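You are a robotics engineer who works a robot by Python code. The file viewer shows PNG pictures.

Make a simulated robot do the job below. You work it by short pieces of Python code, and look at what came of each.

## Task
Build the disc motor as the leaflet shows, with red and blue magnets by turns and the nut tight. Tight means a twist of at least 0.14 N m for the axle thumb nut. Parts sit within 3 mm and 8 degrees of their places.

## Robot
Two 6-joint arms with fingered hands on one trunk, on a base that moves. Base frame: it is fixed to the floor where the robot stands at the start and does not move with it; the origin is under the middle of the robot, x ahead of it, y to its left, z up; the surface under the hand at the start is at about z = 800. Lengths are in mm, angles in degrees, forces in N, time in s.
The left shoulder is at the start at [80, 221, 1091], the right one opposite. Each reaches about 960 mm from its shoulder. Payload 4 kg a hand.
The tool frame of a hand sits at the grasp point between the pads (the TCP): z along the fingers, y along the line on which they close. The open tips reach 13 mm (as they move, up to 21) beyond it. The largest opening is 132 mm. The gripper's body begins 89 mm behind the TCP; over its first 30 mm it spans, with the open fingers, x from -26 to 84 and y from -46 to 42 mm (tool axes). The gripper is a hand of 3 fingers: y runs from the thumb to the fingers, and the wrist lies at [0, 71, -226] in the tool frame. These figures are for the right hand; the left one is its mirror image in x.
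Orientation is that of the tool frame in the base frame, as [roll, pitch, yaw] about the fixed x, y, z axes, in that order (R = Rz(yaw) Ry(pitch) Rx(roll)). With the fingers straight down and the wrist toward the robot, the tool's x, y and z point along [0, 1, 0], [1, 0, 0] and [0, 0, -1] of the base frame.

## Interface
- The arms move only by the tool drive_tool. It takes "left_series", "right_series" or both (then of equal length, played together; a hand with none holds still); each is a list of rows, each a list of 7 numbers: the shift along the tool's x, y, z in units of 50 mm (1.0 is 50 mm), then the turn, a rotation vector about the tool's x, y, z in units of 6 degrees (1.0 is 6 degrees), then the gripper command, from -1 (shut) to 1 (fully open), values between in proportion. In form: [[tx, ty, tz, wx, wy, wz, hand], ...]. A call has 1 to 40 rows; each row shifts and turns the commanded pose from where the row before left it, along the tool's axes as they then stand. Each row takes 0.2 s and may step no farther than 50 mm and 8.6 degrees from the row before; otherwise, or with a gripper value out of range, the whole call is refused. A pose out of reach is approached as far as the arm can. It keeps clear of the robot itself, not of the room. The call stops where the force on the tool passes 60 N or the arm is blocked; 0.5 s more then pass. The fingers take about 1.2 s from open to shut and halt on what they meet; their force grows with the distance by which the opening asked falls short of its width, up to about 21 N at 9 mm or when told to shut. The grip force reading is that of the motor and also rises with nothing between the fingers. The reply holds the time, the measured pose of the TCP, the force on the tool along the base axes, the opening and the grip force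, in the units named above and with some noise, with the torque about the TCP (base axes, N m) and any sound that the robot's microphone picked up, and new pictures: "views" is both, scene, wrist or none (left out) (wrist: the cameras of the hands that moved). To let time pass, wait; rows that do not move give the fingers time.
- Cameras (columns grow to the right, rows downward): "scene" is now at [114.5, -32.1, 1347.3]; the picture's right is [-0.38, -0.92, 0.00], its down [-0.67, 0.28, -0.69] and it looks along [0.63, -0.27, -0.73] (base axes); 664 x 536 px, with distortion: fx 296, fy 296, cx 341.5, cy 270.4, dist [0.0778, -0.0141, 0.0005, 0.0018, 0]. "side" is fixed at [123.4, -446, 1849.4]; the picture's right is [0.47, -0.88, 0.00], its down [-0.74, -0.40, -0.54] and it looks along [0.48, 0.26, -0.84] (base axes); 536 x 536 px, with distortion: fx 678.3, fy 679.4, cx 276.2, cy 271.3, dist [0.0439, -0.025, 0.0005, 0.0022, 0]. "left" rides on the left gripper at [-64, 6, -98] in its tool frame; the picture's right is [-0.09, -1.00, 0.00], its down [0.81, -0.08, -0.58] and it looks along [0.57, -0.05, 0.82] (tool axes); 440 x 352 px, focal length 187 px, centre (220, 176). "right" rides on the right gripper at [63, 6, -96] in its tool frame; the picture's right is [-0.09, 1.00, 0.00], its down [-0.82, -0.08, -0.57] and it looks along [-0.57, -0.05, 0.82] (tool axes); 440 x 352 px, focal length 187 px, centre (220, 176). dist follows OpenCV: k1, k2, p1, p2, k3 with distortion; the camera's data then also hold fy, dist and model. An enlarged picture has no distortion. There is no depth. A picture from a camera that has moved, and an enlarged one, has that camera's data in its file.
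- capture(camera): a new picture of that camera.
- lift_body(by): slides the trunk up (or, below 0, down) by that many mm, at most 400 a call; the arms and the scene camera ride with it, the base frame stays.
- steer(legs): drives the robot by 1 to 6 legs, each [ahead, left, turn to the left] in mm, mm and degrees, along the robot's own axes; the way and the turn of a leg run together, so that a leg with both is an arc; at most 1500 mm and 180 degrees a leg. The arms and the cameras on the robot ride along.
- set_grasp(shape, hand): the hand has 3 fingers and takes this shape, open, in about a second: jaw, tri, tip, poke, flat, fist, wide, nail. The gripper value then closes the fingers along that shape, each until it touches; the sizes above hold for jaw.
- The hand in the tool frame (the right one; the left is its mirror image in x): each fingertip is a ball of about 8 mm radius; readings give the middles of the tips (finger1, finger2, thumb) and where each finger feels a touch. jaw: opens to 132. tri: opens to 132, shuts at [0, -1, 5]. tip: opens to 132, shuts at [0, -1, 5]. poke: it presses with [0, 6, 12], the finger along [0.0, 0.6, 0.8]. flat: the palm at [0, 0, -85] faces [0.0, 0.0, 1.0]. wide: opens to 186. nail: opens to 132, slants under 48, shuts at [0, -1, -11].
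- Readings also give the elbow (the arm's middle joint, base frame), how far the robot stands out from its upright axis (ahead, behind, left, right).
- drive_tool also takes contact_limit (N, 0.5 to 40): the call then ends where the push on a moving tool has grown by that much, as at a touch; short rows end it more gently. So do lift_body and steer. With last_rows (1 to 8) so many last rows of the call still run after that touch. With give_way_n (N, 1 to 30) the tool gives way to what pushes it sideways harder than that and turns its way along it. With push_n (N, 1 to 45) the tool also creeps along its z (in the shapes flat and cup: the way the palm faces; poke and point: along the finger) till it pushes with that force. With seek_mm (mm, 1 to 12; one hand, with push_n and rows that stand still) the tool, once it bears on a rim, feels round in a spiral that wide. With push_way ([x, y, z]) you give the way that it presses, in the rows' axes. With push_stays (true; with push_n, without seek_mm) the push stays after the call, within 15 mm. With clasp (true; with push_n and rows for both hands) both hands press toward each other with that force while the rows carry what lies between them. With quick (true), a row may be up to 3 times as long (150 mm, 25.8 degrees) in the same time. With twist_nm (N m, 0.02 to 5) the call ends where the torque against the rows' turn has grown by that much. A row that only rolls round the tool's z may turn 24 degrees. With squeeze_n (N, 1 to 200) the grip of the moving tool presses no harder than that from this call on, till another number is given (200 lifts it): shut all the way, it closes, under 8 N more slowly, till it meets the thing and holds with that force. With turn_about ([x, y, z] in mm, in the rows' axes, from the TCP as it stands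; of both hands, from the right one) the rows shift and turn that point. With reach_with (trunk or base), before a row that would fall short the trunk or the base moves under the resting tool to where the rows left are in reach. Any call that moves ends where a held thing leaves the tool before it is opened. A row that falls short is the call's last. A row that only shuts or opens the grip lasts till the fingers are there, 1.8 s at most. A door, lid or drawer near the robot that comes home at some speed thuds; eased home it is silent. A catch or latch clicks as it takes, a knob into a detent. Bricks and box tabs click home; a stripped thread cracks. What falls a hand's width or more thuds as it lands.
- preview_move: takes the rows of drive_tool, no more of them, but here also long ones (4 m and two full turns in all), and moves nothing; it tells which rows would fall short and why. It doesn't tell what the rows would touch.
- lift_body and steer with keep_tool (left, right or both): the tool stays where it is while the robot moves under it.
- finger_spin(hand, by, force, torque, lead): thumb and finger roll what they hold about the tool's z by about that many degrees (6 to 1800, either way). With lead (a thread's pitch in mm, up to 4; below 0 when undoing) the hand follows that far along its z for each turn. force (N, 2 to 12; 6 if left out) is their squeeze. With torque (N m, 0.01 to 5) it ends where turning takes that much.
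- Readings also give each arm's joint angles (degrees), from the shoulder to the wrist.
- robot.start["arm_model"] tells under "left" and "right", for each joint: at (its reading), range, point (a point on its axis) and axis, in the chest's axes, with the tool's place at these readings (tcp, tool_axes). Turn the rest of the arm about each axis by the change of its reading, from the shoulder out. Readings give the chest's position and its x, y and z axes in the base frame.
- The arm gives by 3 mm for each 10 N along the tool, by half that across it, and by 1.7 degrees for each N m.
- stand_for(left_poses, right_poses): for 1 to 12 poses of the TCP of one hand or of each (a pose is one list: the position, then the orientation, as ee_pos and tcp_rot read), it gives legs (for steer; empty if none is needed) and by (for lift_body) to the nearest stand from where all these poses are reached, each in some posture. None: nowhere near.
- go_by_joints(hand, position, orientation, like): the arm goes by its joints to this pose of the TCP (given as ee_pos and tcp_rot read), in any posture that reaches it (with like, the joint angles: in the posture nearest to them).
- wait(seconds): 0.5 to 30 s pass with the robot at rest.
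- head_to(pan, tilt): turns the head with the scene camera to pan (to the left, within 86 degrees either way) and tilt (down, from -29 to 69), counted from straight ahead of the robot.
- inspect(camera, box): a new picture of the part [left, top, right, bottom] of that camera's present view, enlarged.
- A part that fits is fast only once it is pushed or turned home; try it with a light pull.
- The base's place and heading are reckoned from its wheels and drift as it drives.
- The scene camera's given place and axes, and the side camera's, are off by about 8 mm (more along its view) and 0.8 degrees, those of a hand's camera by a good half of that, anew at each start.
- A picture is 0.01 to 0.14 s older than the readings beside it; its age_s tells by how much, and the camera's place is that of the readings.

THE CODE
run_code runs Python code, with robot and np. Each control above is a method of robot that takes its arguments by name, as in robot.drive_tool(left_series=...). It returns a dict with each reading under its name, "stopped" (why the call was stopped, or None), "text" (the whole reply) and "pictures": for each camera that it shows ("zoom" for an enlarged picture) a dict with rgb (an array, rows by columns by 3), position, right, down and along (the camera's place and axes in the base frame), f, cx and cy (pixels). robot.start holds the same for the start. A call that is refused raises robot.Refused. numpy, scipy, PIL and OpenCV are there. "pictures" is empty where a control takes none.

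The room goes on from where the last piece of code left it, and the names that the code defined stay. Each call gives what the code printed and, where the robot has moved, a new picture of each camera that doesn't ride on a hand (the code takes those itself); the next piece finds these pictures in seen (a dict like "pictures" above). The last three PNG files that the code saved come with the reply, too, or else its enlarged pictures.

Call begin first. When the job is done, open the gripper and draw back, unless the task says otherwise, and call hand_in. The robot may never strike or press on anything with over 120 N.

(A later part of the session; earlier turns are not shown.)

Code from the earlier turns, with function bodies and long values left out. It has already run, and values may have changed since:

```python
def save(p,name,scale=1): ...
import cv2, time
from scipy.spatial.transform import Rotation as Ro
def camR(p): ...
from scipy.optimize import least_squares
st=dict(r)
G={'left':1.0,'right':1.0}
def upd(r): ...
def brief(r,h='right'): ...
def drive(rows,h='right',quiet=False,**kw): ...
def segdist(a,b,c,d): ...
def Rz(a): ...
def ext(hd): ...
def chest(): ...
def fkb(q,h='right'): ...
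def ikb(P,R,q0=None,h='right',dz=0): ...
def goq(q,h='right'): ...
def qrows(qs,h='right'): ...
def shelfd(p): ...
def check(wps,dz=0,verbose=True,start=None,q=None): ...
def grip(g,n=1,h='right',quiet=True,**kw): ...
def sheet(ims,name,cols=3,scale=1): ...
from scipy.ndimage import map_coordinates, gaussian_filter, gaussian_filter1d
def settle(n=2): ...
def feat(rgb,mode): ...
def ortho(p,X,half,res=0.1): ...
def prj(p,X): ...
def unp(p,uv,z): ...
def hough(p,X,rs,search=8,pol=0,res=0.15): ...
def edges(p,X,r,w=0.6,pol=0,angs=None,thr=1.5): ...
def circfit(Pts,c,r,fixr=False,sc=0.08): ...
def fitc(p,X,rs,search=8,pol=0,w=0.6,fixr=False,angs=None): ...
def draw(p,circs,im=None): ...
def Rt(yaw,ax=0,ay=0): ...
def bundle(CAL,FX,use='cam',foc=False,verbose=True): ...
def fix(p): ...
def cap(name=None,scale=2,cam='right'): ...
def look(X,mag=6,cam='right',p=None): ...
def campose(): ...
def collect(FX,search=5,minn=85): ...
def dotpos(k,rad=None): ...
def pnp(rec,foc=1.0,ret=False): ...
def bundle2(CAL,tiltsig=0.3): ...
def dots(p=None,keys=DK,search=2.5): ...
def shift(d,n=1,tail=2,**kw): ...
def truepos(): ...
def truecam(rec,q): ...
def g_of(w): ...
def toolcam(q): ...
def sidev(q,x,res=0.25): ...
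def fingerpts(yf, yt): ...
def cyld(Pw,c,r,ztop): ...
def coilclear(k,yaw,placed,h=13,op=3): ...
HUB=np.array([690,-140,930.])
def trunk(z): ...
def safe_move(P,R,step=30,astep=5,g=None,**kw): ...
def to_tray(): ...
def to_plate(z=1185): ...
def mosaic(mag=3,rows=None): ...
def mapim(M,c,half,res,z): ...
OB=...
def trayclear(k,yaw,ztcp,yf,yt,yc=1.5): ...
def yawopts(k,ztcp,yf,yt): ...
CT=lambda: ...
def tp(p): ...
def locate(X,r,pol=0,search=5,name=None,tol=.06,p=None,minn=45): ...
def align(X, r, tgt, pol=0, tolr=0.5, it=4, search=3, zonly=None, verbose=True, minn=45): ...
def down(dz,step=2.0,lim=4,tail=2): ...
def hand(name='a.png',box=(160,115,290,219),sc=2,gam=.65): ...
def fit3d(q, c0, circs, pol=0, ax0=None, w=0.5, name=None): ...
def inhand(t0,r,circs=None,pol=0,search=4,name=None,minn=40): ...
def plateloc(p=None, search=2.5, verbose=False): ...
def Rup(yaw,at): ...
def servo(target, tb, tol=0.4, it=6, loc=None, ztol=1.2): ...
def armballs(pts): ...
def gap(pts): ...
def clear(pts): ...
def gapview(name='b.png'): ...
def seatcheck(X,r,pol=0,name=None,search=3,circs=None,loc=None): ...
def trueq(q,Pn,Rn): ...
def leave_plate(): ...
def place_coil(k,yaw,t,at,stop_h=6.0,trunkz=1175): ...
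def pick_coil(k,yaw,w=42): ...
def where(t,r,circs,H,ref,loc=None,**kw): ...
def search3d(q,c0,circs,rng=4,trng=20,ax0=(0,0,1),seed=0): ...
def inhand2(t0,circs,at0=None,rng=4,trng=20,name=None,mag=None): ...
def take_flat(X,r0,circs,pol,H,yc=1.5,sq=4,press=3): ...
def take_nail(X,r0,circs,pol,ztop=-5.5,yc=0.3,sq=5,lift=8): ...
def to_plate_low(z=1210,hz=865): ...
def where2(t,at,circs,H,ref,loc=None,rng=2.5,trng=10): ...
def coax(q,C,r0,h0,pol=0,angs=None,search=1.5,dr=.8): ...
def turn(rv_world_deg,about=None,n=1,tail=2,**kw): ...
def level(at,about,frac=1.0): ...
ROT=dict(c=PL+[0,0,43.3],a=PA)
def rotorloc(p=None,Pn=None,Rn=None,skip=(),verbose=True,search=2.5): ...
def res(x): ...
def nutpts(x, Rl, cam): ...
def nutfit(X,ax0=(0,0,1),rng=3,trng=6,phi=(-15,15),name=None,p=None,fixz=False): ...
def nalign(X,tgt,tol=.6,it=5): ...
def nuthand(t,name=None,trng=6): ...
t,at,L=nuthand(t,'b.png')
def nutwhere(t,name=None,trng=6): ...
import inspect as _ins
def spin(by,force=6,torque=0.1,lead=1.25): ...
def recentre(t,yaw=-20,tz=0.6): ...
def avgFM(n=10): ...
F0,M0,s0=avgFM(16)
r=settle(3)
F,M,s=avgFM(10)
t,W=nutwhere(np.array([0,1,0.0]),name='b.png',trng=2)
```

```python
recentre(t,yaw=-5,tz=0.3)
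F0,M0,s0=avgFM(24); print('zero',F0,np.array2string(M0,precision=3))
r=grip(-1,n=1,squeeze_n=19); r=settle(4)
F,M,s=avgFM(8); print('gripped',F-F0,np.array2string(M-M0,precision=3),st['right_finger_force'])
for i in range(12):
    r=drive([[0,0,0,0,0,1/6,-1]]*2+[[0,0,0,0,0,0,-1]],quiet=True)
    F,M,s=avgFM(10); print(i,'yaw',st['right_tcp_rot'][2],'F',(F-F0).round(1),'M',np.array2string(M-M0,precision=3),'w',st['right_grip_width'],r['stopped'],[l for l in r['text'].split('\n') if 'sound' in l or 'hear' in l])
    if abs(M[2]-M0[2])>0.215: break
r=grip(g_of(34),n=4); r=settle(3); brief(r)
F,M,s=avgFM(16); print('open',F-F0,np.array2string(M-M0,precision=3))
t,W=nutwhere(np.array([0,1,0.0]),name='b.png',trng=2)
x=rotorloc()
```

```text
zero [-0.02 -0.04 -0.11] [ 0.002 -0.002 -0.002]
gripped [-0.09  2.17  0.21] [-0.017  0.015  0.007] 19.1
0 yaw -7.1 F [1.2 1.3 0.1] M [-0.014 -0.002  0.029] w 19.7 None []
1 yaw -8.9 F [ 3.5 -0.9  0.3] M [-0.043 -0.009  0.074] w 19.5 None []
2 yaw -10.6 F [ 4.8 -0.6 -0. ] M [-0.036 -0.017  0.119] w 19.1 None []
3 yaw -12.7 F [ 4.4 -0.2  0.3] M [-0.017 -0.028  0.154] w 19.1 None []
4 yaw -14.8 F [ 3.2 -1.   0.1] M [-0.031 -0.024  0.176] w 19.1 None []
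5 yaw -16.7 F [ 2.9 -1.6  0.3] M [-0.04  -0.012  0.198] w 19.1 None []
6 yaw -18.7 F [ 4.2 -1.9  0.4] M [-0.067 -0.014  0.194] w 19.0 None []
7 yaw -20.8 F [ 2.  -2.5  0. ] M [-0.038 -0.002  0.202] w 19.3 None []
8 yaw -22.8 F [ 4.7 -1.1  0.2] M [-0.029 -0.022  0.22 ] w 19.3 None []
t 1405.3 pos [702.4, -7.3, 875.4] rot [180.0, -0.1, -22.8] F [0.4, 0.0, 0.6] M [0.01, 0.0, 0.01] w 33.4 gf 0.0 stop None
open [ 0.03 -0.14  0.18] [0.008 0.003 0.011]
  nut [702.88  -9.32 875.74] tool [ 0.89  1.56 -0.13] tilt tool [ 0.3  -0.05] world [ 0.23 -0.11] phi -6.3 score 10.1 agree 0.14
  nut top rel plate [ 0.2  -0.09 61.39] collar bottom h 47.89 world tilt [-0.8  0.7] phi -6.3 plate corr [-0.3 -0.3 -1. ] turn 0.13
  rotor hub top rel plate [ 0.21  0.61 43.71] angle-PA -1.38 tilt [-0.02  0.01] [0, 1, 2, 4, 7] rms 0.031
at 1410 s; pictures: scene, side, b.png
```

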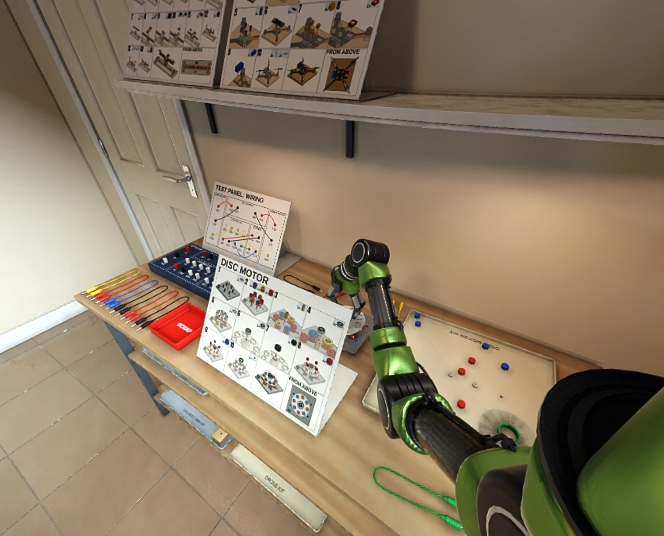

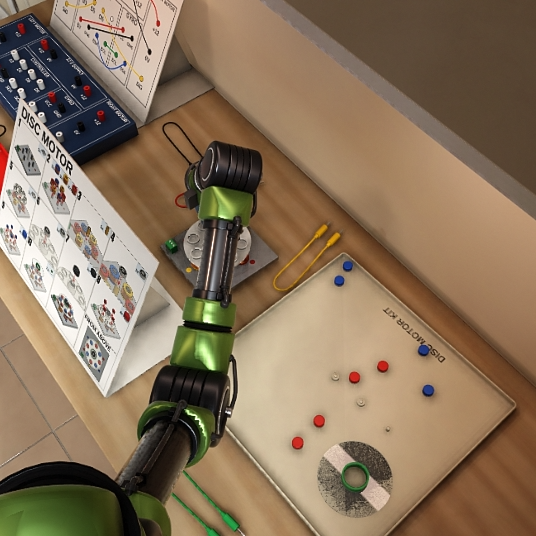

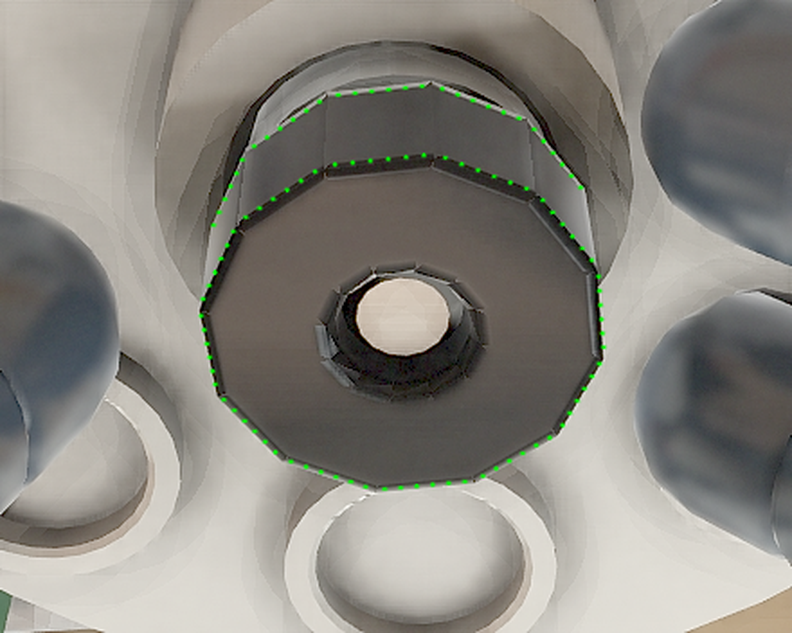

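```python
r=shift([0,0,50],n=5)
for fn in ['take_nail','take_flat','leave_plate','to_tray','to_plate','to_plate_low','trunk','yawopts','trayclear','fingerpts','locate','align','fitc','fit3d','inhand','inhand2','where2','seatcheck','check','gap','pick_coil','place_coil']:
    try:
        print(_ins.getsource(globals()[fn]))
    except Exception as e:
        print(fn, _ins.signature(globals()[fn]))
print(OB); print(ROT); print(HUB)
```

```text
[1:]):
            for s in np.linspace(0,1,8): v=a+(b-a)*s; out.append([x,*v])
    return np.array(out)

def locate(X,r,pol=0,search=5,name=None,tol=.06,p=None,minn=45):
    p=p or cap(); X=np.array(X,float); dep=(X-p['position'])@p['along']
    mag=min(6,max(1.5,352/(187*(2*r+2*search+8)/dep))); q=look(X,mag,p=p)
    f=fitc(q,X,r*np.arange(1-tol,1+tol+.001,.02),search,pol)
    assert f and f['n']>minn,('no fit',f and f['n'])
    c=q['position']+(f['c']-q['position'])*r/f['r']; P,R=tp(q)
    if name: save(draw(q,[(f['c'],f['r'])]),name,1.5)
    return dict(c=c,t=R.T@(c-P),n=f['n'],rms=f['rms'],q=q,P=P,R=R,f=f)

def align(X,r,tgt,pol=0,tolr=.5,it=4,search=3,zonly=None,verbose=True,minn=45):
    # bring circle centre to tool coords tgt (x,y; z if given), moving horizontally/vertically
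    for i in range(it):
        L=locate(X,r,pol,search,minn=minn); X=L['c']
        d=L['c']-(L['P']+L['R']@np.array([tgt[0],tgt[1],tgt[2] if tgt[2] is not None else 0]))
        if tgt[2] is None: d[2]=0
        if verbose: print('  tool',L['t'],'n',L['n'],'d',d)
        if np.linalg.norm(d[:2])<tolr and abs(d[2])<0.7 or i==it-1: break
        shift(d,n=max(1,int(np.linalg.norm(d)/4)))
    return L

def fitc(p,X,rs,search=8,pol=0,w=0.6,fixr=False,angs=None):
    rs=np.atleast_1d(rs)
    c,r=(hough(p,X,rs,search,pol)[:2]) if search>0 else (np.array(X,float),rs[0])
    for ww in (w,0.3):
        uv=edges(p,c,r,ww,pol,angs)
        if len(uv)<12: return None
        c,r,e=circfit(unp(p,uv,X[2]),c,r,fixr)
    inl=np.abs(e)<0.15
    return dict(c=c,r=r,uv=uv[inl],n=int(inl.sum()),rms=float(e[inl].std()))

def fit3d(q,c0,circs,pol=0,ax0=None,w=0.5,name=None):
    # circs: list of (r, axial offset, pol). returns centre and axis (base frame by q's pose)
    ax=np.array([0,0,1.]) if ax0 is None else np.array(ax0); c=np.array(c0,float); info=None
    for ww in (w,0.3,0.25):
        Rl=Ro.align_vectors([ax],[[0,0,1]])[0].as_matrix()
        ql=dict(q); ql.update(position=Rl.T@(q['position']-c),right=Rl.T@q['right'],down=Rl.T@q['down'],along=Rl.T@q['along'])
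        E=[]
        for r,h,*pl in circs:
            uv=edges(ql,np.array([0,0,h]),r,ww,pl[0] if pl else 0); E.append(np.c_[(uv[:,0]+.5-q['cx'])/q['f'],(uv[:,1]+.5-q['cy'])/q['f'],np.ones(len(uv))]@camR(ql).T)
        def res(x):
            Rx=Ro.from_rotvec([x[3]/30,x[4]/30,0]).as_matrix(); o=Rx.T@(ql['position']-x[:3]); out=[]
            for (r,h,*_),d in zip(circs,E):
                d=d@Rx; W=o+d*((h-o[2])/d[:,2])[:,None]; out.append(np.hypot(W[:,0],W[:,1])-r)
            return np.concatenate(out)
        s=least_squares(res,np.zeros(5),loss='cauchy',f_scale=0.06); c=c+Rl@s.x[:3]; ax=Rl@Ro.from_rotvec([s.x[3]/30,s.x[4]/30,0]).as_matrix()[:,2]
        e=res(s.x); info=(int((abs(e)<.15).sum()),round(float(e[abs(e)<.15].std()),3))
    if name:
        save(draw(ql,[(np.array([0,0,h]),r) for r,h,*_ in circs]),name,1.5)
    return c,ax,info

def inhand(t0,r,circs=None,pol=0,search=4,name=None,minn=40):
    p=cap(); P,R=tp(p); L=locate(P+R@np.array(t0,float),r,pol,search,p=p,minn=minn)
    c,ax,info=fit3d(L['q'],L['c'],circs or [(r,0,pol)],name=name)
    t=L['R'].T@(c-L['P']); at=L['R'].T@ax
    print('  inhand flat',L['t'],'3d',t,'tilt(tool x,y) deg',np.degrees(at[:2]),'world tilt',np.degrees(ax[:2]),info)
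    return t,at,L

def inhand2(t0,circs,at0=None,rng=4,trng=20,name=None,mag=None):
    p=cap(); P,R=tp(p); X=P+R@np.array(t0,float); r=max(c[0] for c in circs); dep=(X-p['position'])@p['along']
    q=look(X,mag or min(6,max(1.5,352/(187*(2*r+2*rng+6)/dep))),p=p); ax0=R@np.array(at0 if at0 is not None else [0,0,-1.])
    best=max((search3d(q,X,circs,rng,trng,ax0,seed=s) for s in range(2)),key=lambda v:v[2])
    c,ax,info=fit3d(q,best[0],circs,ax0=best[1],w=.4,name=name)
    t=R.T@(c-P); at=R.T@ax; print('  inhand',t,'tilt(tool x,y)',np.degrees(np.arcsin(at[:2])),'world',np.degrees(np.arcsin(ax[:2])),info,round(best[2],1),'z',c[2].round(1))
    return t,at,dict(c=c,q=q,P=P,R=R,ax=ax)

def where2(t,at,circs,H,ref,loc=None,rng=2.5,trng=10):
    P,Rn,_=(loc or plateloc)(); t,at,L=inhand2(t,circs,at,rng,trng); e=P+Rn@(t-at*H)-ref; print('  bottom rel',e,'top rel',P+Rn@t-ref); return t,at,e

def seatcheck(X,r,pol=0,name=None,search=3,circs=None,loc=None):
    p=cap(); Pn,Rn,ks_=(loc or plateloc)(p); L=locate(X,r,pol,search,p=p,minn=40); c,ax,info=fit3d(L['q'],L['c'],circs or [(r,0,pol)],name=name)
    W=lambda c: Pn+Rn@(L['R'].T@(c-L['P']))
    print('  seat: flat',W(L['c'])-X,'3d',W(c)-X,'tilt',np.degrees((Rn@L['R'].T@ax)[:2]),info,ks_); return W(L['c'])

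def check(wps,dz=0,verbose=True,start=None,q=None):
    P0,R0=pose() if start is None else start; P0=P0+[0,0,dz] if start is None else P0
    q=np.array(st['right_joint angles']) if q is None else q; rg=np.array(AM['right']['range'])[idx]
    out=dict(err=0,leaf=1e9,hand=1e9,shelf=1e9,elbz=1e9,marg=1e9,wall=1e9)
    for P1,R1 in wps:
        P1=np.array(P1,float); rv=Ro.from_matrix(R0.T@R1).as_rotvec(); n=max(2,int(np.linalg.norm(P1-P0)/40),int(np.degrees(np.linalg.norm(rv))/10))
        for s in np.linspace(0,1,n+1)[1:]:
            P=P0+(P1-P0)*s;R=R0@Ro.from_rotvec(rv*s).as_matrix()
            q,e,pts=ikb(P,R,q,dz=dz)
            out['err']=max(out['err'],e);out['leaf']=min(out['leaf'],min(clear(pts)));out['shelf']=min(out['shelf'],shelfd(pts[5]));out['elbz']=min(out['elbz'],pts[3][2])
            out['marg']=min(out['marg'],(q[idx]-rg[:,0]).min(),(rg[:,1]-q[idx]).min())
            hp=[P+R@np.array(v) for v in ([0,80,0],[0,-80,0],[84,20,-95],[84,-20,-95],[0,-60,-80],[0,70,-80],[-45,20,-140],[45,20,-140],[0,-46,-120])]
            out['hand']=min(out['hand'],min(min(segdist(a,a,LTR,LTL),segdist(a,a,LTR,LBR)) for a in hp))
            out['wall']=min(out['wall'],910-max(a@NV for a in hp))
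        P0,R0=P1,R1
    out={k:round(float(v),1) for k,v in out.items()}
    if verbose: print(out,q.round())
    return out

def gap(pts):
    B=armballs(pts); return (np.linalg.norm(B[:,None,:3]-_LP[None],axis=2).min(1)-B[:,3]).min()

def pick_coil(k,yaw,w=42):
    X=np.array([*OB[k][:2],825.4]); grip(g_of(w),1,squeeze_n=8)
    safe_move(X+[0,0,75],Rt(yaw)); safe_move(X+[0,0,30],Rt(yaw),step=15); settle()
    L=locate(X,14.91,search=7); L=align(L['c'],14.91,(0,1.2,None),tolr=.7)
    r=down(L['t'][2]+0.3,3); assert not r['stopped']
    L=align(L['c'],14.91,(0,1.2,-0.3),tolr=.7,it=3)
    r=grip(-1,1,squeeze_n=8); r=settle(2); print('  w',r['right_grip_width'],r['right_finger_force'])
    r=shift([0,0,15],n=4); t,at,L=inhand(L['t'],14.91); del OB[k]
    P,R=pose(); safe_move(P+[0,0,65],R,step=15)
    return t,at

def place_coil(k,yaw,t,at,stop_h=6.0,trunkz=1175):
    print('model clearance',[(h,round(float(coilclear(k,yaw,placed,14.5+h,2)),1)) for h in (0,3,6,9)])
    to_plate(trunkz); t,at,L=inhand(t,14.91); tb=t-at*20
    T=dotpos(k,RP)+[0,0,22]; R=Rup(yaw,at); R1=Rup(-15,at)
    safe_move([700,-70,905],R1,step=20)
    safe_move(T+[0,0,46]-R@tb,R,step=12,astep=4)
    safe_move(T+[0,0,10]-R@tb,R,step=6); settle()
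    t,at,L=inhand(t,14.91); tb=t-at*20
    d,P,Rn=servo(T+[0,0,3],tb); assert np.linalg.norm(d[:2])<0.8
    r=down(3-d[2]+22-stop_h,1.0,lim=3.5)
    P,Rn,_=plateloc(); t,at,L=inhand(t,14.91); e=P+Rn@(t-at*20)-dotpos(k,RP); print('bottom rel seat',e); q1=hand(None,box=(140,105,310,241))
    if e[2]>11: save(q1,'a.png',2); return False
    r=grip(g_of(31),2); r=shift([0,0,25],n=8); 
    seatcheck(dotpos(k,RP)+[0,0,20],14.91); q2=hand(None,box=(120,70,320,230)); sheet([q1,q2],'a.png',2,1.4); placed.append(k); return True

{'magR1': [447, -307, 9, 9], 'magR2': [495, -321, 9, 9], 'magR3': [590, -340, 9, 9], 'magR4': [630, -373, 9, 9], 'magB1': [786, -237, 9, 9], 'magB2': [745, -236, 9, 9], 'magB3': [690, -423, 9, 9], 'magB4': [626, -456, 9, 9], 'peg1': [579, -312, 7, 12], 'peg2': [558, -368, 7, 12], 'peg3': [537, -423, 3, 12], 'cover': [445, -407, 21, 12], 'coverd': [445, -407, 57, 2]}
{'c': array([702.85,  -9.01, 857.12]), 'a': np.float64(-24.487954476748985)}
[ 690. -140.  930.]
at 1412 s; pictures: scene, side
```

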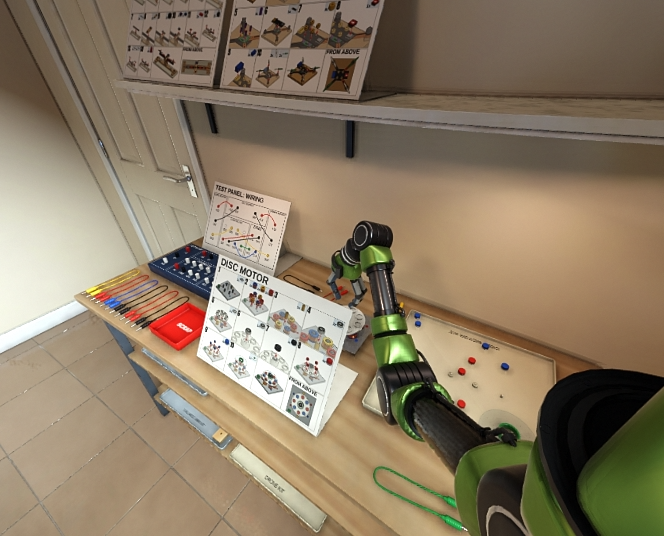

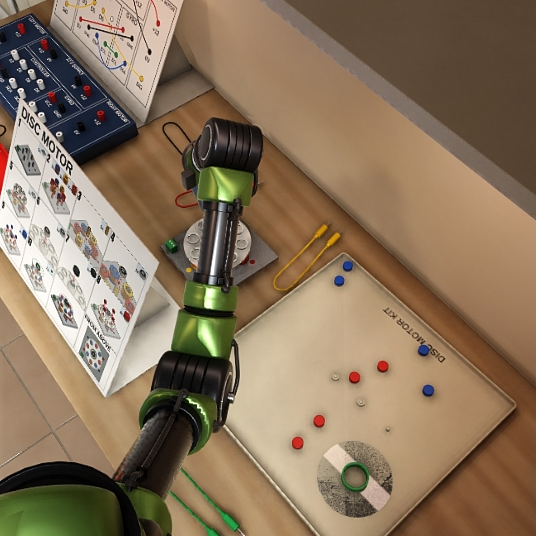

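```python
to_tray()
r=upd(robot.set_grasp(shape='nail',hand='right')); G['right']=1
r=grip(g_of(36),1); r=settle(3); brief(r); print(r['right_fingertips'])
for k in ['magR1','magR2','magR3','magR4','magB1','magB2','magB3','magB4']: yawopts(k,806,28,28)
safe_move([495,-321,900],Rt(-60)); safe_move([495,-321,840],Rt(-60),step=15); settle()
p=cap(); q=look([495,-321,810],6,p=p); save(q,'a.png',2); save(p,'b.png',2)
```

```text
t 1419.8 pos [692.0, -138.8, 930.6] rot [-179.9, -0.3, -30.0] F [0.8, -0.6, 1.0] M [0.02, -0.03, 0.01] w 35.1 gf 0.0 stop None
[[11.6, 26.1, -10.3], [-12.4, 26.1, -11.0], [0.0, -26.7, -11.9]]
magR1 [(-90, -1.7, 306), (-80, 4.3, 312), (-70, 11.0, 308), (-60, 10.0, 301), (-50, 5.0, 296), (-40, 1.1, 293), (-30, -1.2, 294), (-20, -2.0, 295), (-10, -1.3, 293)]
magR2 [(-90, -7.5, 256), (-80, -6.0, 262), (-70, -0.1, 258), (-60, -1.5, 251), (-50, -2.5, 246), (-40, -1.9, 244), (-30, -0.2, 244), (-20, -1.9, 245), (-10, -2.5, 244)]
magR3 [(-90, 0.5, 161), (-80, -5.7, 167), (-70, -12.0, 163), (-60, -10.5, 156), (-50, -4.6, 151), (-40, -9.9, 149), (-30, -12.3, 149), (-20, -7.3, 150), (-10, -0.9, 148), (0, -4.9, 150)]
magR4 [(-90, 3.3, 111), (-80, 9.8, 118), (-70, 12.0, 114), (-60, 16.6, 106), (-50, 23.1, 102), (-40, 26.8, 99), (-30, 22.1, 99), (-20, 19.8, 100), (-10, 20.4, 99), (0, 21.6, 100)]
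magB1 [(-80, -11.7, 26), (-70, -11.9, 22), (-60, -9.7, 14), (-50, -9.7, 9), (-40, -9.7, 7)]
magB2 [(-80, -9.8, 64), (-70, -3.6, 60), (-60, -1.6, 53), (-50, -5.1, 48), (-40, -7.6, 45), (-30, -8.2, 46), (-20, -8.7, 47), (-10, -8.1, 45)]
magB3 [(-90, -7.5, 37), (-80, -4.9, 43), (-70, -1.4, 39), (-60, 3.3, 32), (-50, 9.1, 27), (-40, 10.8, 24), (-30, 14.8, 25), (-20, 18.9, 26), (-10, 11.7, 24), (0, 5.2, 25)]
magB4 [(-100, 27.8, 79), (-90, 21.2, 83), (-80, 15.7, 90), (-70, 12.3, 86), (-60, 11.6, 78), (-50, 13.8, 73), (-40, 18.5, 71), (-30, 24.8, 71), (-20, 24.9, 72), (-10, 21.7, 71), (0, 21.0, 72)]
at 1424 s; pictures: scene, side, a.png, b.png
```

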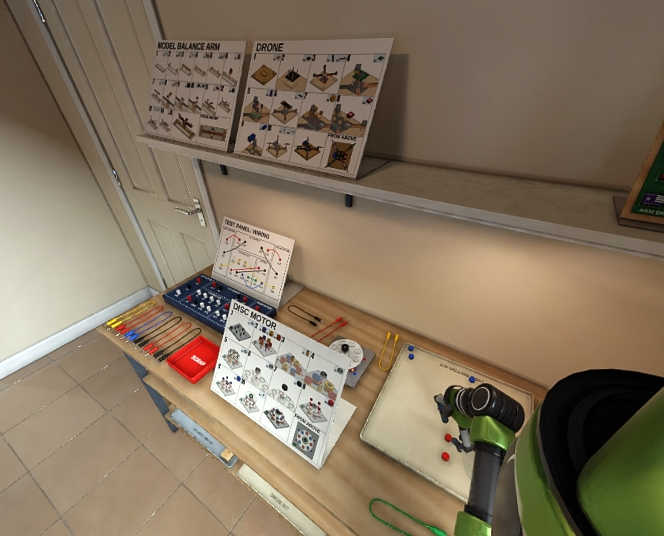

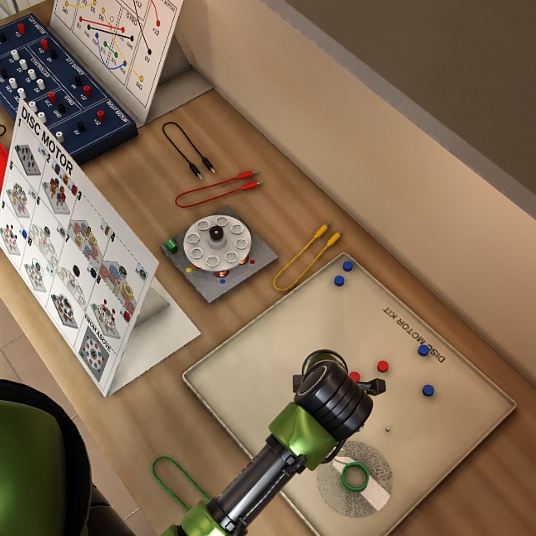

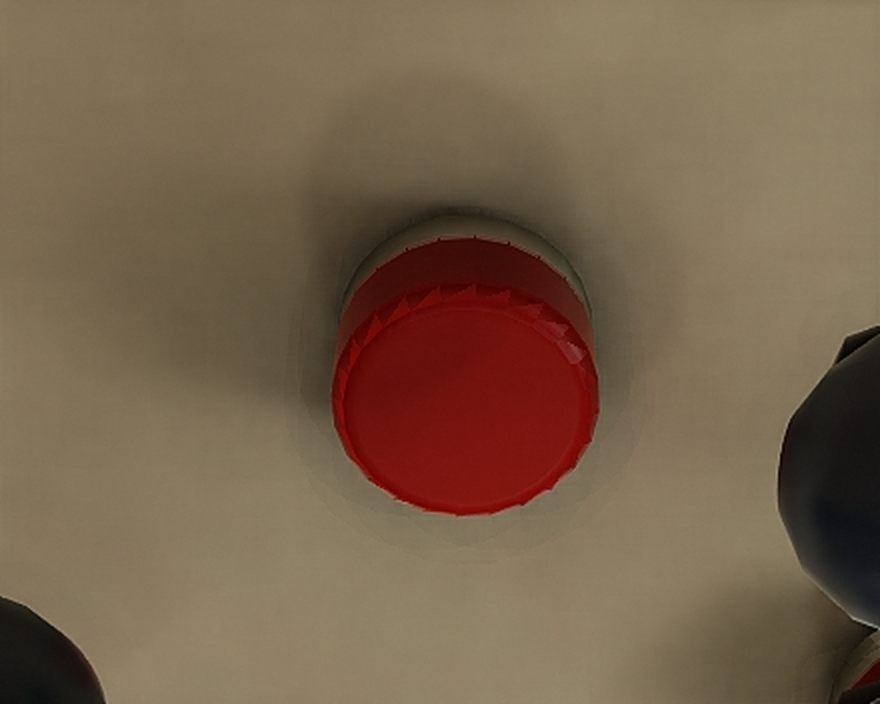

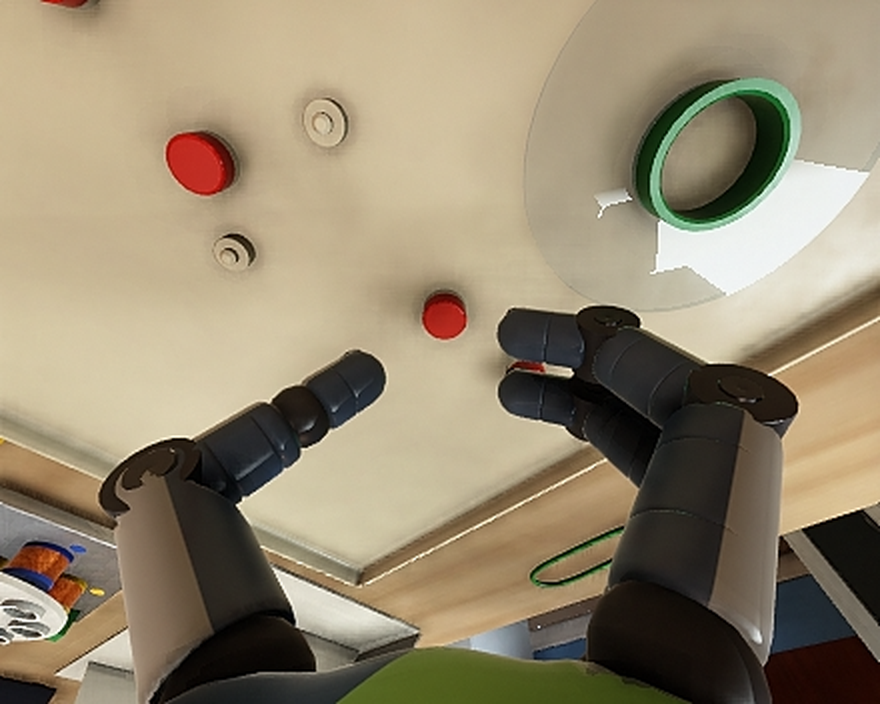

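```python
VW=[]
for d in ([0,0,0],[40,23,0],[-35,-20,0],[0,0,25]):
    safe_move(np.array([495,-321,840])+d,Rt(-60),step=15); settle(3)
    p=cap(); q=look([495,-321,810],6,p=p); VW.append(q)
sheet(VW,'a.png',2,1.5)
def redmask(q,col='R'):
    im=q['rgb'].astype(np.float32)+2
    s=im.sum(2)
    return im[...,0]/s if col=='R' else im[...,2]/s
for q in VW: 
    m=redmask(q); print(np.percentile(m,[5,50,95,99]), q['position'])
```

```text
[0.38 0.39 0.78 0.85] [ 524.49 -387.77  945.69]
[0.3  0.39 0.72 0.82] [ 565.82 -365.64  944.84]
[0.38 0.39 0.8  0.84] [ 488.13 -406.29  946.02]
[0.38 0.38 0.79 0.82] [ 528.02 -386.3   971.54]
at 1432 s; pictures: scene, side, a.png
```

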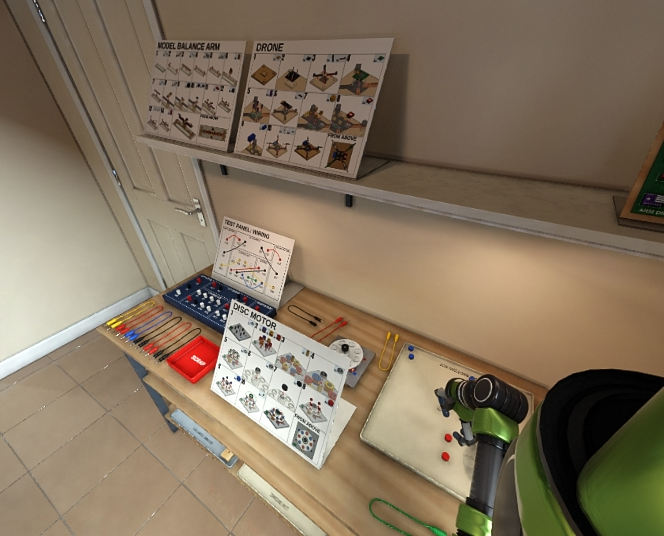

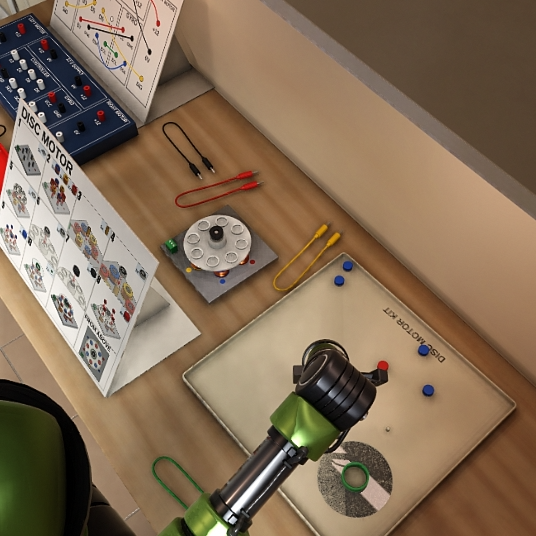

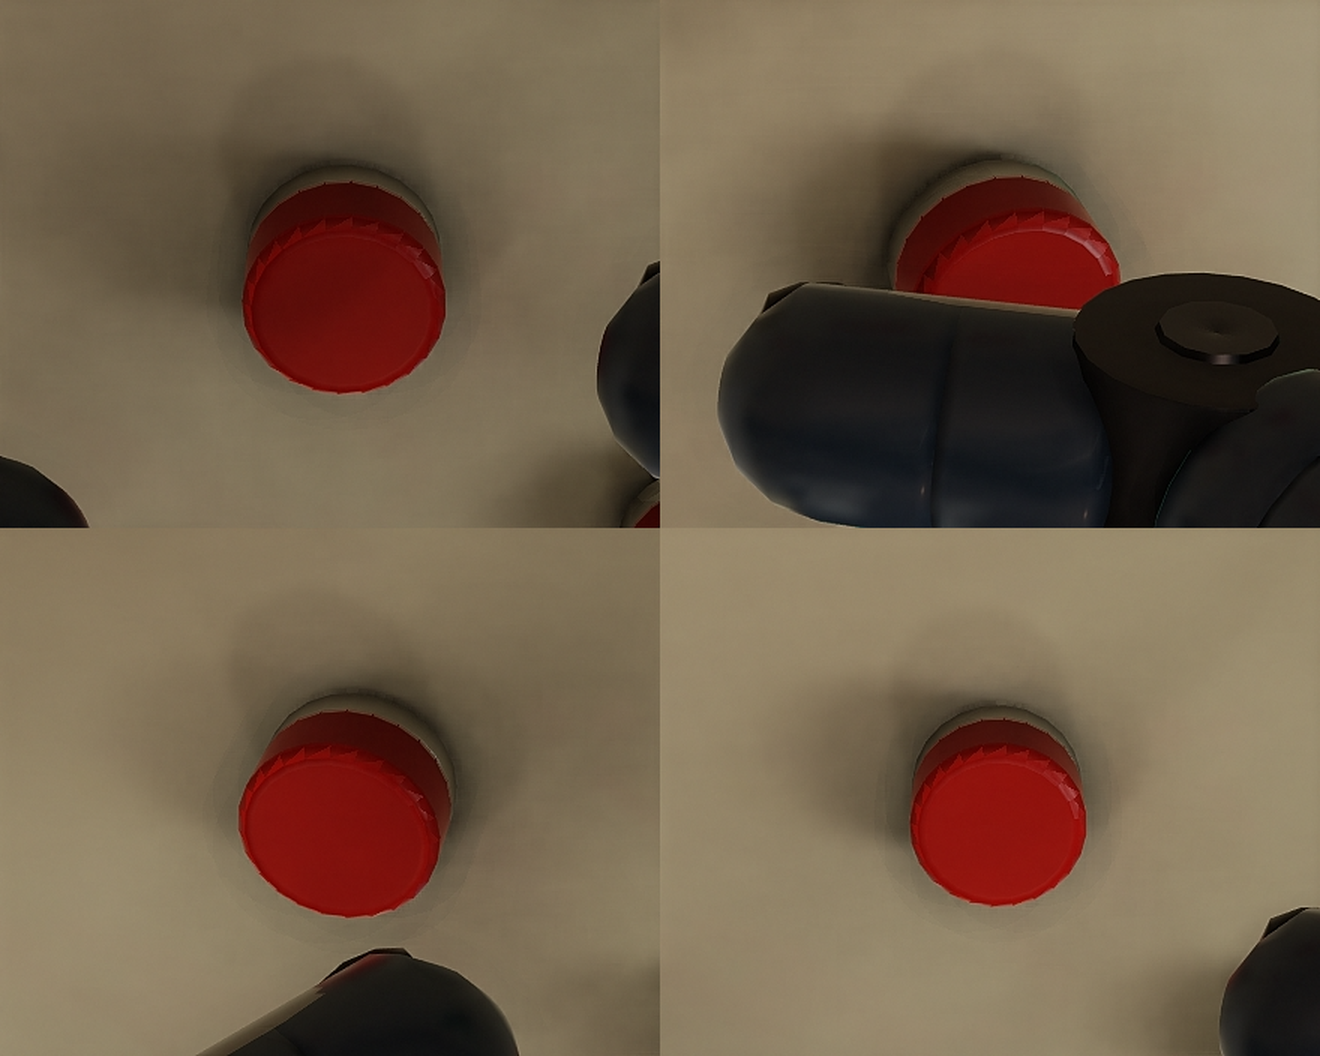

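```python
from scipy import ndimage as ndi
def colmask(q,col):
    im=gaussian_filter(q['rgb'].astype(np.float32),(.7,.7,0))+3
    if col=='R': return (im[...,0]-np.maximum(im[...,1],im[...,2]))/im.max(2)
    return (im[...,2]-np.maximum(im[...,0],im[...,1]))/im.max(2)
def colcontour(q,col,X=None,th=None):
    m=colmask(q,col); th=th or (0.45 if col=='R' else 0.36)
    S=3; mb=cv2.resize(m,None,fx=S,fy=S,interpolation=cv2.INTER_LINEAR)>th
    mb=cv2.morphologyEx(mb.astype(np.uint8),cv2.MORPH_OPEN,np.ones((5,5),np.uint8))
    cs,_=cv2.findContours(mb,cv2.RETR_EXTERNAL,cv2.CHAIN_APPROX_NONE)
    cs=[c for c in cs if cv2.contourArea(c)>3000]
    assert cs,'no blob'
    if X is not None:
        u=prj(q,X)[0]*S; c=max(cs,key=lambda c: cv2.pointPolygonTest(c,(float(u[0]),float(u[1])),True))
    else: c=max(cs,key=cv2.contourArea)
    hull=cv2.convexHull(c); pts=c[::4,0].astype(float)
    dh=np.array([cv2.pointPolygonTest(hull,(float(a),float(b)),True) for a,b in pts])
    pts=pts[dh<1.6*S]; cen=pts.mean(0); n=(pts-cen); n/=np.linalg.norm(n,axis=1)[:,None]
    pts=(pts+0.5+0.5*n)/S   # pixel-edge coordinates (0..W)
    H,W=m.shape; ok=(pts[:,0]>2)&(pts[:,0]<W-2)&(pts[:,1]>2)&(pts[:,1]<H-2)
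    return pts[ok]
_a=np.linspace(0,2*np.pi,120,endpoint=False); _U=np.c_[np.cos(_a),np.sin(_a),0*_a]; _D=_U[:,:2]
def cylres(q,pts,c,ax,r,hc):
    Rl=Ro.align_vectors([ax],[[0,0,1]])[0].as_matrix(); W=np.vstack([c+(_U*r)@Rl.T,c+(_U*r-[0,0,hc])@Rl.T]); Xc=(W-q['position'])@camR(q)
    uv=q['f']*Xc[:,:2]/Xc[:,2:]+[q['cx'],q['cy']]; sup=(uv@_D.T).max(0)
    return (pts@_D.T-sup).max(1)*Xc[:,2].mean()/q['f']
PT=[colcontour(q,'R',np.array([495,-321,812.])) for q in VW]
def res(x): return np.concatenate([cylres(q,p_,x[:3]+x[5+3*i:8+3*i],np.array([0,0,1.]),x[3],x[4]) for i,(q,p_) in enumerate(zip(VW,PT)) if i!=1]+[x[5:]*0.5])
s=least_squares(res,np.r_[495,-321,814,8.5,5,np.zeros(12)],loss='cauchy',f_scale=.1); print(s.x, np.median(abs(s.fun)))
c=s.x[:3]; rM=s.x[3]
ims=[draw(q,[(c+s.x[5+3*i:8+3*i]+[0,0,h],rM) for h in (0,-s.x[4],-9)]) for i,q in enumerate(VW)]
sheet(ims,'a.png',2,1.5)
```

```text
[ 523.5  -385.58  941.66    0.29    0.22   -0.01   -0.03   -0.13    0.     -0.     -0.    -35.21  -17.92    0.12    3.41    1.42   24.84] 0.001365203081060908
at 1432 s; pictures: a.png
```

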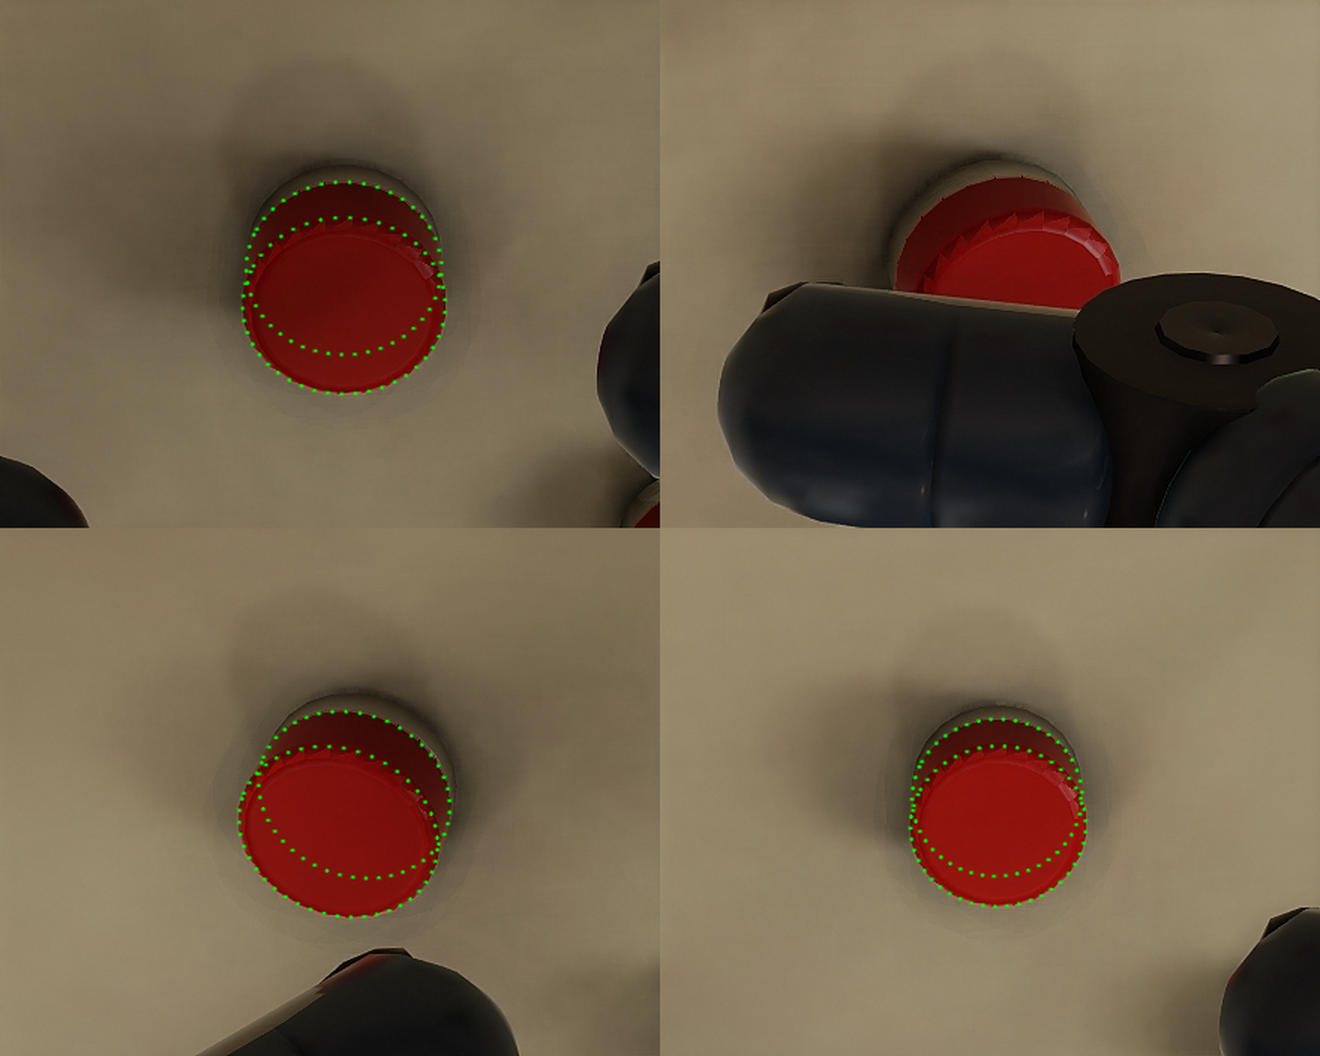

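```python
def cylres(q,pts,c,ax,r,hc):
    Rl=Ro.align_vectors([ax],[[0,0,1]])[0].as_matrix(); W=np.vstack([c+(_U*r)@Rl.T,c+(_U*r-[0,0,hc])@Rl.T]); Xc=(W-q['position'])@camR(q)
    uv=q['f']*Xc[:,:2]/Xc[:,2:]+[q['cx'],q['cy']]; sup=(uv@_D.T).max(0)
    return (pts@_D.T-sup).max(1)*120/q['f']
for r_ in (8,8.5,9):
    for i in (0,2,3):
        q=VW[i]; s=least_squares(lambda x: cylres(q,PT[i],x[:3],np.array([0,0,1.]),r_,x[3]),np.r_[495,-321,814,5],loss='cauchy',f_scale=.1)
        # bottom edge
        c=s.x[:3]; dirc=q['position'][:2]-c[:2]; a0=np.arctan2(dirc[1],dirc[0]); aa=a0+np.linspace(-.7,.7,25); hs=np.arange(5,14,.1)
        im=gaussian_filter(q['rgb'].astype(np.float32).mean(2),.7)
        prof=np.array([ndi.map_coordinates(im,(prj(q,c+np.c_[r_*np.cos(aa),r_*np.sin(aa),-h+0*aa])-.5)[:,::-1].T,order=1).mean() for h in hs])
        g=np.gradient(prof); k=np.argmin(np.where(hs>s.x[3]+1,g,0))
        print(r_,i,s.x,'bottom at',round(hs[k],1),'z',round(c[2]-hs[k],1),np.median(abs(s.fun)).round(3))
```

```text
8 0 [ 496.64 -327.52  829.69    6.13] bottom at 8.5 z 821.2 0.026
8 2 [ 492.32 -328.98  828.4     6.2 ] bottom at 8.1 z 820.3 0.025
8 3 [ 497.23 -326.87  831.71    5.98] bottom at 8.1 z 823.6 0.026
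8.5 0 [ 494.9  -323.76  822.44    6.52] bottom at 9.0 z 813.4 0.026
8.5 2 [ 492.58 -324.15  821.05    6.59] bottom at 7.6 z 813.5 0.025
8.5 3 [ 495.31 -323.15  822.97    6.36] bottom at 8.7 z 814.3 0.026
9 0 [ 493.16 -319.99  815.19    6.9 ] bottom at 9.5 z 805.7 0.026
9 2 [ 492.84 -319.32  813.7     6.98] bottom at 8.0 z 805.7 0.025
9 3 [ 493.38 -319.44  814.23    6.73] bottom at 9.2 z 805.0 0.026
at 1432 s; pictures: none, as the robot has not moved
```

```python
MR,MHC,MH=9.0,6.87,9.2
def magfit(X,col,ax0=None,tilt=False,p=None,name=None,q=None):
    X=np.array(X,float)
    if q is None:
        p=p or cap(); q=look(X-[0,0,3],6,p=p)
    pts=colcontour(q,col,X-[0,0,1.5]); ax0=np.array([0,0,1.]) if ax0 is None else np.array(ax0,float)
    Rl=Ro.align_vectors([ax0],[[0,0,1]])[0].as_matrix()
    axf=lambda x: Rl@Ro.from_rotvec([x[3]/9,x[4]/9,0]).as_matrix()[:,2] if len(x)>3 else ax0
    # start: move centre to the blob
    c0=X+(unp(q,pts.mean(0)[None]-.5,X[2]-3.4)[0]-(X-[0,0,3.4]))
    x=c0
    for fs in (0.5,0.15,0.07):
        x=least_squares(lambda x: cylres(q,pts,x[:3],ax0,MR,MHC),x,loss='cauchy',f_scale=fs).x
    if tilt:
        x=np.r_[x,0,0]
        for fs in (0.2,0.07): x=least_squares(lambda x: np.r_[cylres(q,pts,x[:3],axf(x),MR,MHC),x[3:]*0.02],x,loss='cauchy',f_scale=fs).x
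    ax=axf(x); c=x[:3]; e=cylres(q,pts,c,ax,MR,MHC); P,R=tp(q)
    o=((q['rgb']/255.)**.65*255).astype(np.uint8); R2=Ro.align_vectors([ax],[[0,0,1]])[0].as_matrix()
    for h in (0,MHC,MH):
        W=c+(_U[::3]*MR-[0,0,h])@R2.T
        if h: W=W[((W-c+ax*h)@(q['position']-c))>0]
        for u,v in prj(q,W): cv2.circle(o,(int(u*16),int(v*16)),12,(0,255,0),-1,cv2.LINE_AA,4)
    if name: save(o,name,1.8)
    return dict(c=c,ax=ax,t=R.T@(c-P),at=R.T@ax,P=P,R=R,q=q,n=int((abs(e)<.12).sum()),N=len(e),rms=float(e[abs(e)<.12].std()),im=o)
def malign(X,col,tgt,tolr=.5,it=5,tolz=.6):
    for i in range(it):
        L=magfit(X,col); X=L['c']; assert L['n']>120,L['n']
        d=L['c']-(L['P']+L['R']@np.array([tgt[0],tgt[1],tgt[2] if tgt[2] is not None else L['t'][2]]))
        if tgt[2] is None: d[2]=0
        print('  tool',L['t'],'n',L['n'],L['N'],'d',d,'z',L['c'][2].round(1))
        if np.linalg.norm(d[:2])<tolr and abs(d[2])<tolz or i==it-1: break
        shift(d*(1 if np.linalg.norm(d)>1.5 else .85),n=max(1,int(np.linalg.norm(d)/4)))
    return L
def nailpts(yf,yt):
    out=[]
    for x,pl in ((12,[(yf,-11,8.8),(yf+24,-26,10),(yf+40,-55,11)]),(-12,[(yf,-11,8.8),(yf+24,-26,10),(yf+40,-55,11)]),(0,[(-yt,-12,9.5),(-yt-22,-28,10),(-yt-40,-56,12)])):
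        pl=np.array(pl,float)
        for a,b in zip(pl[:-1],pl[1:]):
            for s in np.linspace(0,1,8): v=a+(b-a)*s; out.append([x,*v])
    return np.array(out)
tippts=fingerpts; fingerpts=nailpts
for k in ['magR1','magR2','magR3','magR4','magB1','magB2','magB3','magB4']: yawopts(k,806,23,23)
grip(g_of(29),1,squeeze_n=5)
safe_move([493,-319.5,835],Rt(-60),step=15); settle(3)
L=malign([493,-319.5,814.4],'R',(0,2,None),tolr=.8); save(L['im'],'a.png',1.8); print(st['right_fingertips'])
```

```text
magR1 [(-90, 5.4, 306), (-80, 9.1, 312), (-70, 13.9, 308), (-60, 15.4, 301), (-50, 12.5, 296), (-40, 10.4, 293), (-30, 9.4, 294), (-20, 9.1, 295), (-10, 9.6, 293)]
magR2 [(-90, 2.3, 256), (-80, 2.4, 262), (-70, 4.6, 258), (-60, 8.2, 251), (-50, 8.8, 246), (-40, 9.3, 244), (-30, 10.5, 244), (-20, 9.2, 245), (-10, 8.8, 244)]
magR3 [(-90, 1.0, 161), (-80, -2.1, 167), (-70, -3.1, 163), (-60, -2.3, 156), (-50, 0.8, 151), (-40, -1.7, 149), (-30, -3.1, 149), (-20, -2.6, 150), (-10, -0.7, 148), (0, -4.9, 150)]
magR4 [(-90, 7.0, 111), (-80, 11.0, 118), (-70, 14.6, 114), (-60, 18.7, 106), (-50, 23.1, 102), (-40, 27.4, 99), (-30, 24.4, 99), (-20, 22.3, 100), (-10, 23.0, 99), (0, 22.3, 100)]
magB1 [(-80, -8.9, 26), (-70, -8.9, 22), (-60, -8.9, 14), (-50, -8.6, 9), (-40, -6.7, 7)]
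magB2 [(-80, -1.2, 64), (-70, 1.4, 60), (-60, 5.0, 53), (-50, 2.5, 48), (-40, 1.1, 45), (-30, 0.1, 46), (-20, -0.2, 47), (-10, 0.1, 45)]
magB3 [(-90, 1.2, 37), (-80, 2.6, 43), (-70, 5.2, 39), (-60, 8.6, 32), (-50, 13.2, 27), (-40, 14.6, 24), (-30, 18.1, 25), (-20, 18.9, 26), (-10, 13.9, 24), (0, 8.9, 25)]
magB4 [(-100, 30.7, 79), (-90, 24.5, 83), (-80, 19.4, 90), (-70, 16.3, 86), (-60, 15.7, 78), (-50, 17.7, 73), (-40, 21.9, 71), (-30, 27.8, 71), (-20, 27.6, 72), (-10, 24.5, 71), (0, 23.9, 72)]
Traceback (most recent call last):
  File "code141", line 45, in <module>
    L=malign([493,-319.5,814.4],'R',(0,2,None),tolr=.8); save(L['im'],'a.png',1.8); print(st['right_fingertips'])
  File "code141", line 27, in malign
    L=magfit(X,col); X=L['c']; assert L['n']>120,L['n']
  File "code141", line 17, in magfit
    ax=axf(x); c=x[:3]; e=cylres(q,pts,c,ax,MR,MHC); P,R=tp(q)
                                                         ~~^^^
  File "code48", line 28, in tp
    cp,cR=p['raw']; R=cR@MR.T; return cp-R@MT,R
                         ^^^^
AttributeError: 'float' object has no attribute 'T'
at 1435 s; pictures: scene, side, 2597_zoom.png
```

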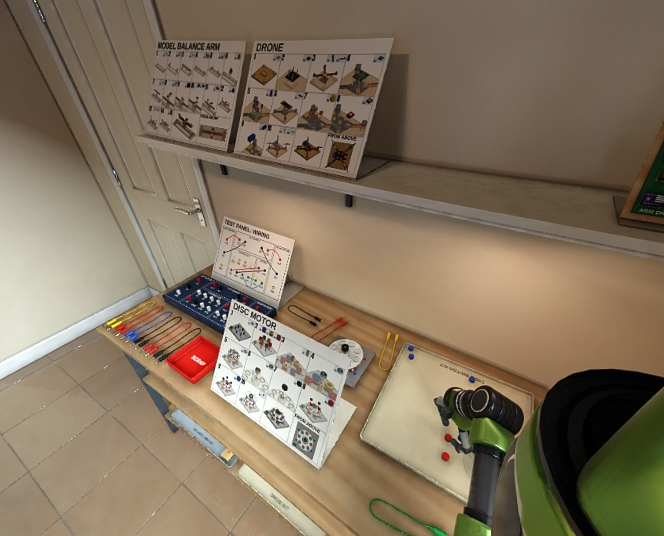

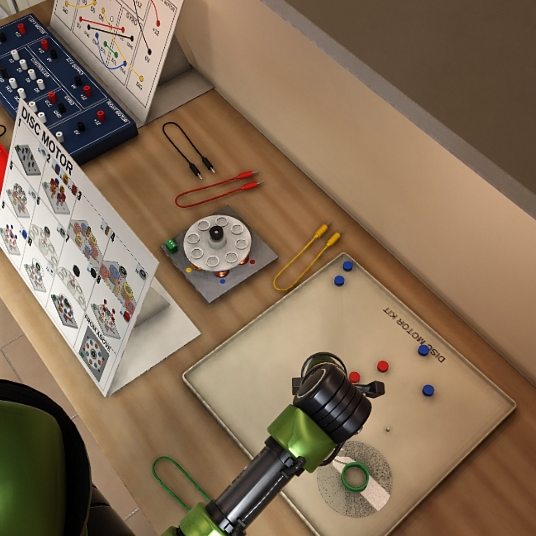

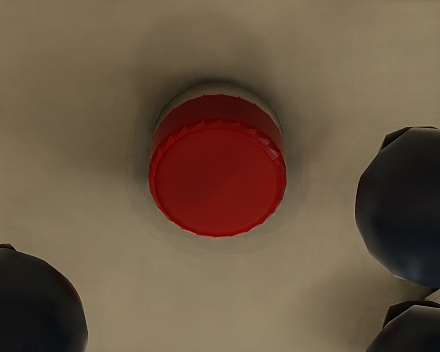

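```python
import linecache,re
SRC={k:''.join(v[2]) for k,v in linecache.cache.items() if k.startswith('code') and len(v)>2}
print(len(SRC))
for k,s_ in SRC.items():
    for l in s_.split('\n'):
        if re.search(r'\b(MR|MT|MH|MHC|_U|_D|PT|VW)\b',l) and int(k[4:])<138: print(k,':',l[:260])
```

```text
143
code16 : PT={k:onz(S,v[:2],v[2]) for k,v in parts_px.items()}
code16 : for k,X in PT.items():
code28 : ims=[look(PT[k],6,p=p) for k in ('coilY2','coilR2','coilB1','bear1','spacer','magR2','rotor','cover','magB2')]
code29 : MT=np.mean(ts,0); MR=Ro.from_matrix(np.array(Rs)).mean().as_matrix(); print(MT,MR.round(4).tolist())
code30 :     X=PT[k].copy();X[2]=z; q=look(X,3.5,p=p); f=fitc(q,X,rs,16,0 if k=='rotor' else pol); print(k,f['c'],f['r'],f['n'],f['rms'],f['c']-X); ims.append(draw(q,[(f['c'],f['r'])]))
code31 :     X=PT[k].copy();X[2]=z; q=look(X,3.5,p=p); f=fitc(q,X,rs,16,0 if k=='rotor' else pol); FX[k]=(f['c'],f['r'],0 if k=='rotor' else pol)
code33 :         else: cp,cR=c['P']+c['R']@MT,c['R']@MR
code34 : MT=np.mean([c['R'].T@(c['cp']-c['P']) for c in CAL],0); MR=Ro.from_matrix(np.array([c['R'].T@c['cR'] for c in CAL])).mean().as_matrix(); print(MT,MR.round(4).tolist())
code34 : print([np.degrees(Ro.from_matrix(MR.T@c['R'].T@c['cR']).as_rotvec()).round(2).tolist() for c in CAL])
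code35 :     p=cap(); cp,cR=p['raw']; R=cR@MR.T; return cp-R@MT,R
code41 :     p=cap(); o=dots(p,['Bl','Rr','Br']); cp,cR=p['raw']; R=cR@MR.T; P=cp-R@MT
code44 :     R=MR@Ro.from_rotvec(HE[3:]/100).as_matrix(); t=dict(q); t.update(position=MT+MR@HE[:3],right=R[:,0],down=R[:,1],along=R[:,2]); return t
code48 : CT=lambda: MT+MR@HE[:3]
code48 :     cp,cR=p['raw']; R=cR@MR.T; return cp-R@MT,R
code57 :     Rc=Rn@MR@Ro.from_rotvec(HE[3:]/100).as_matrix(); t=dict(q); t.update(position=Pn+Rn@CT(),right=Rc[:,0],down=Rc[:,1],along=Rc[:,2]); return t
at 1435 s; pictures: none, as the robot has not moved
```

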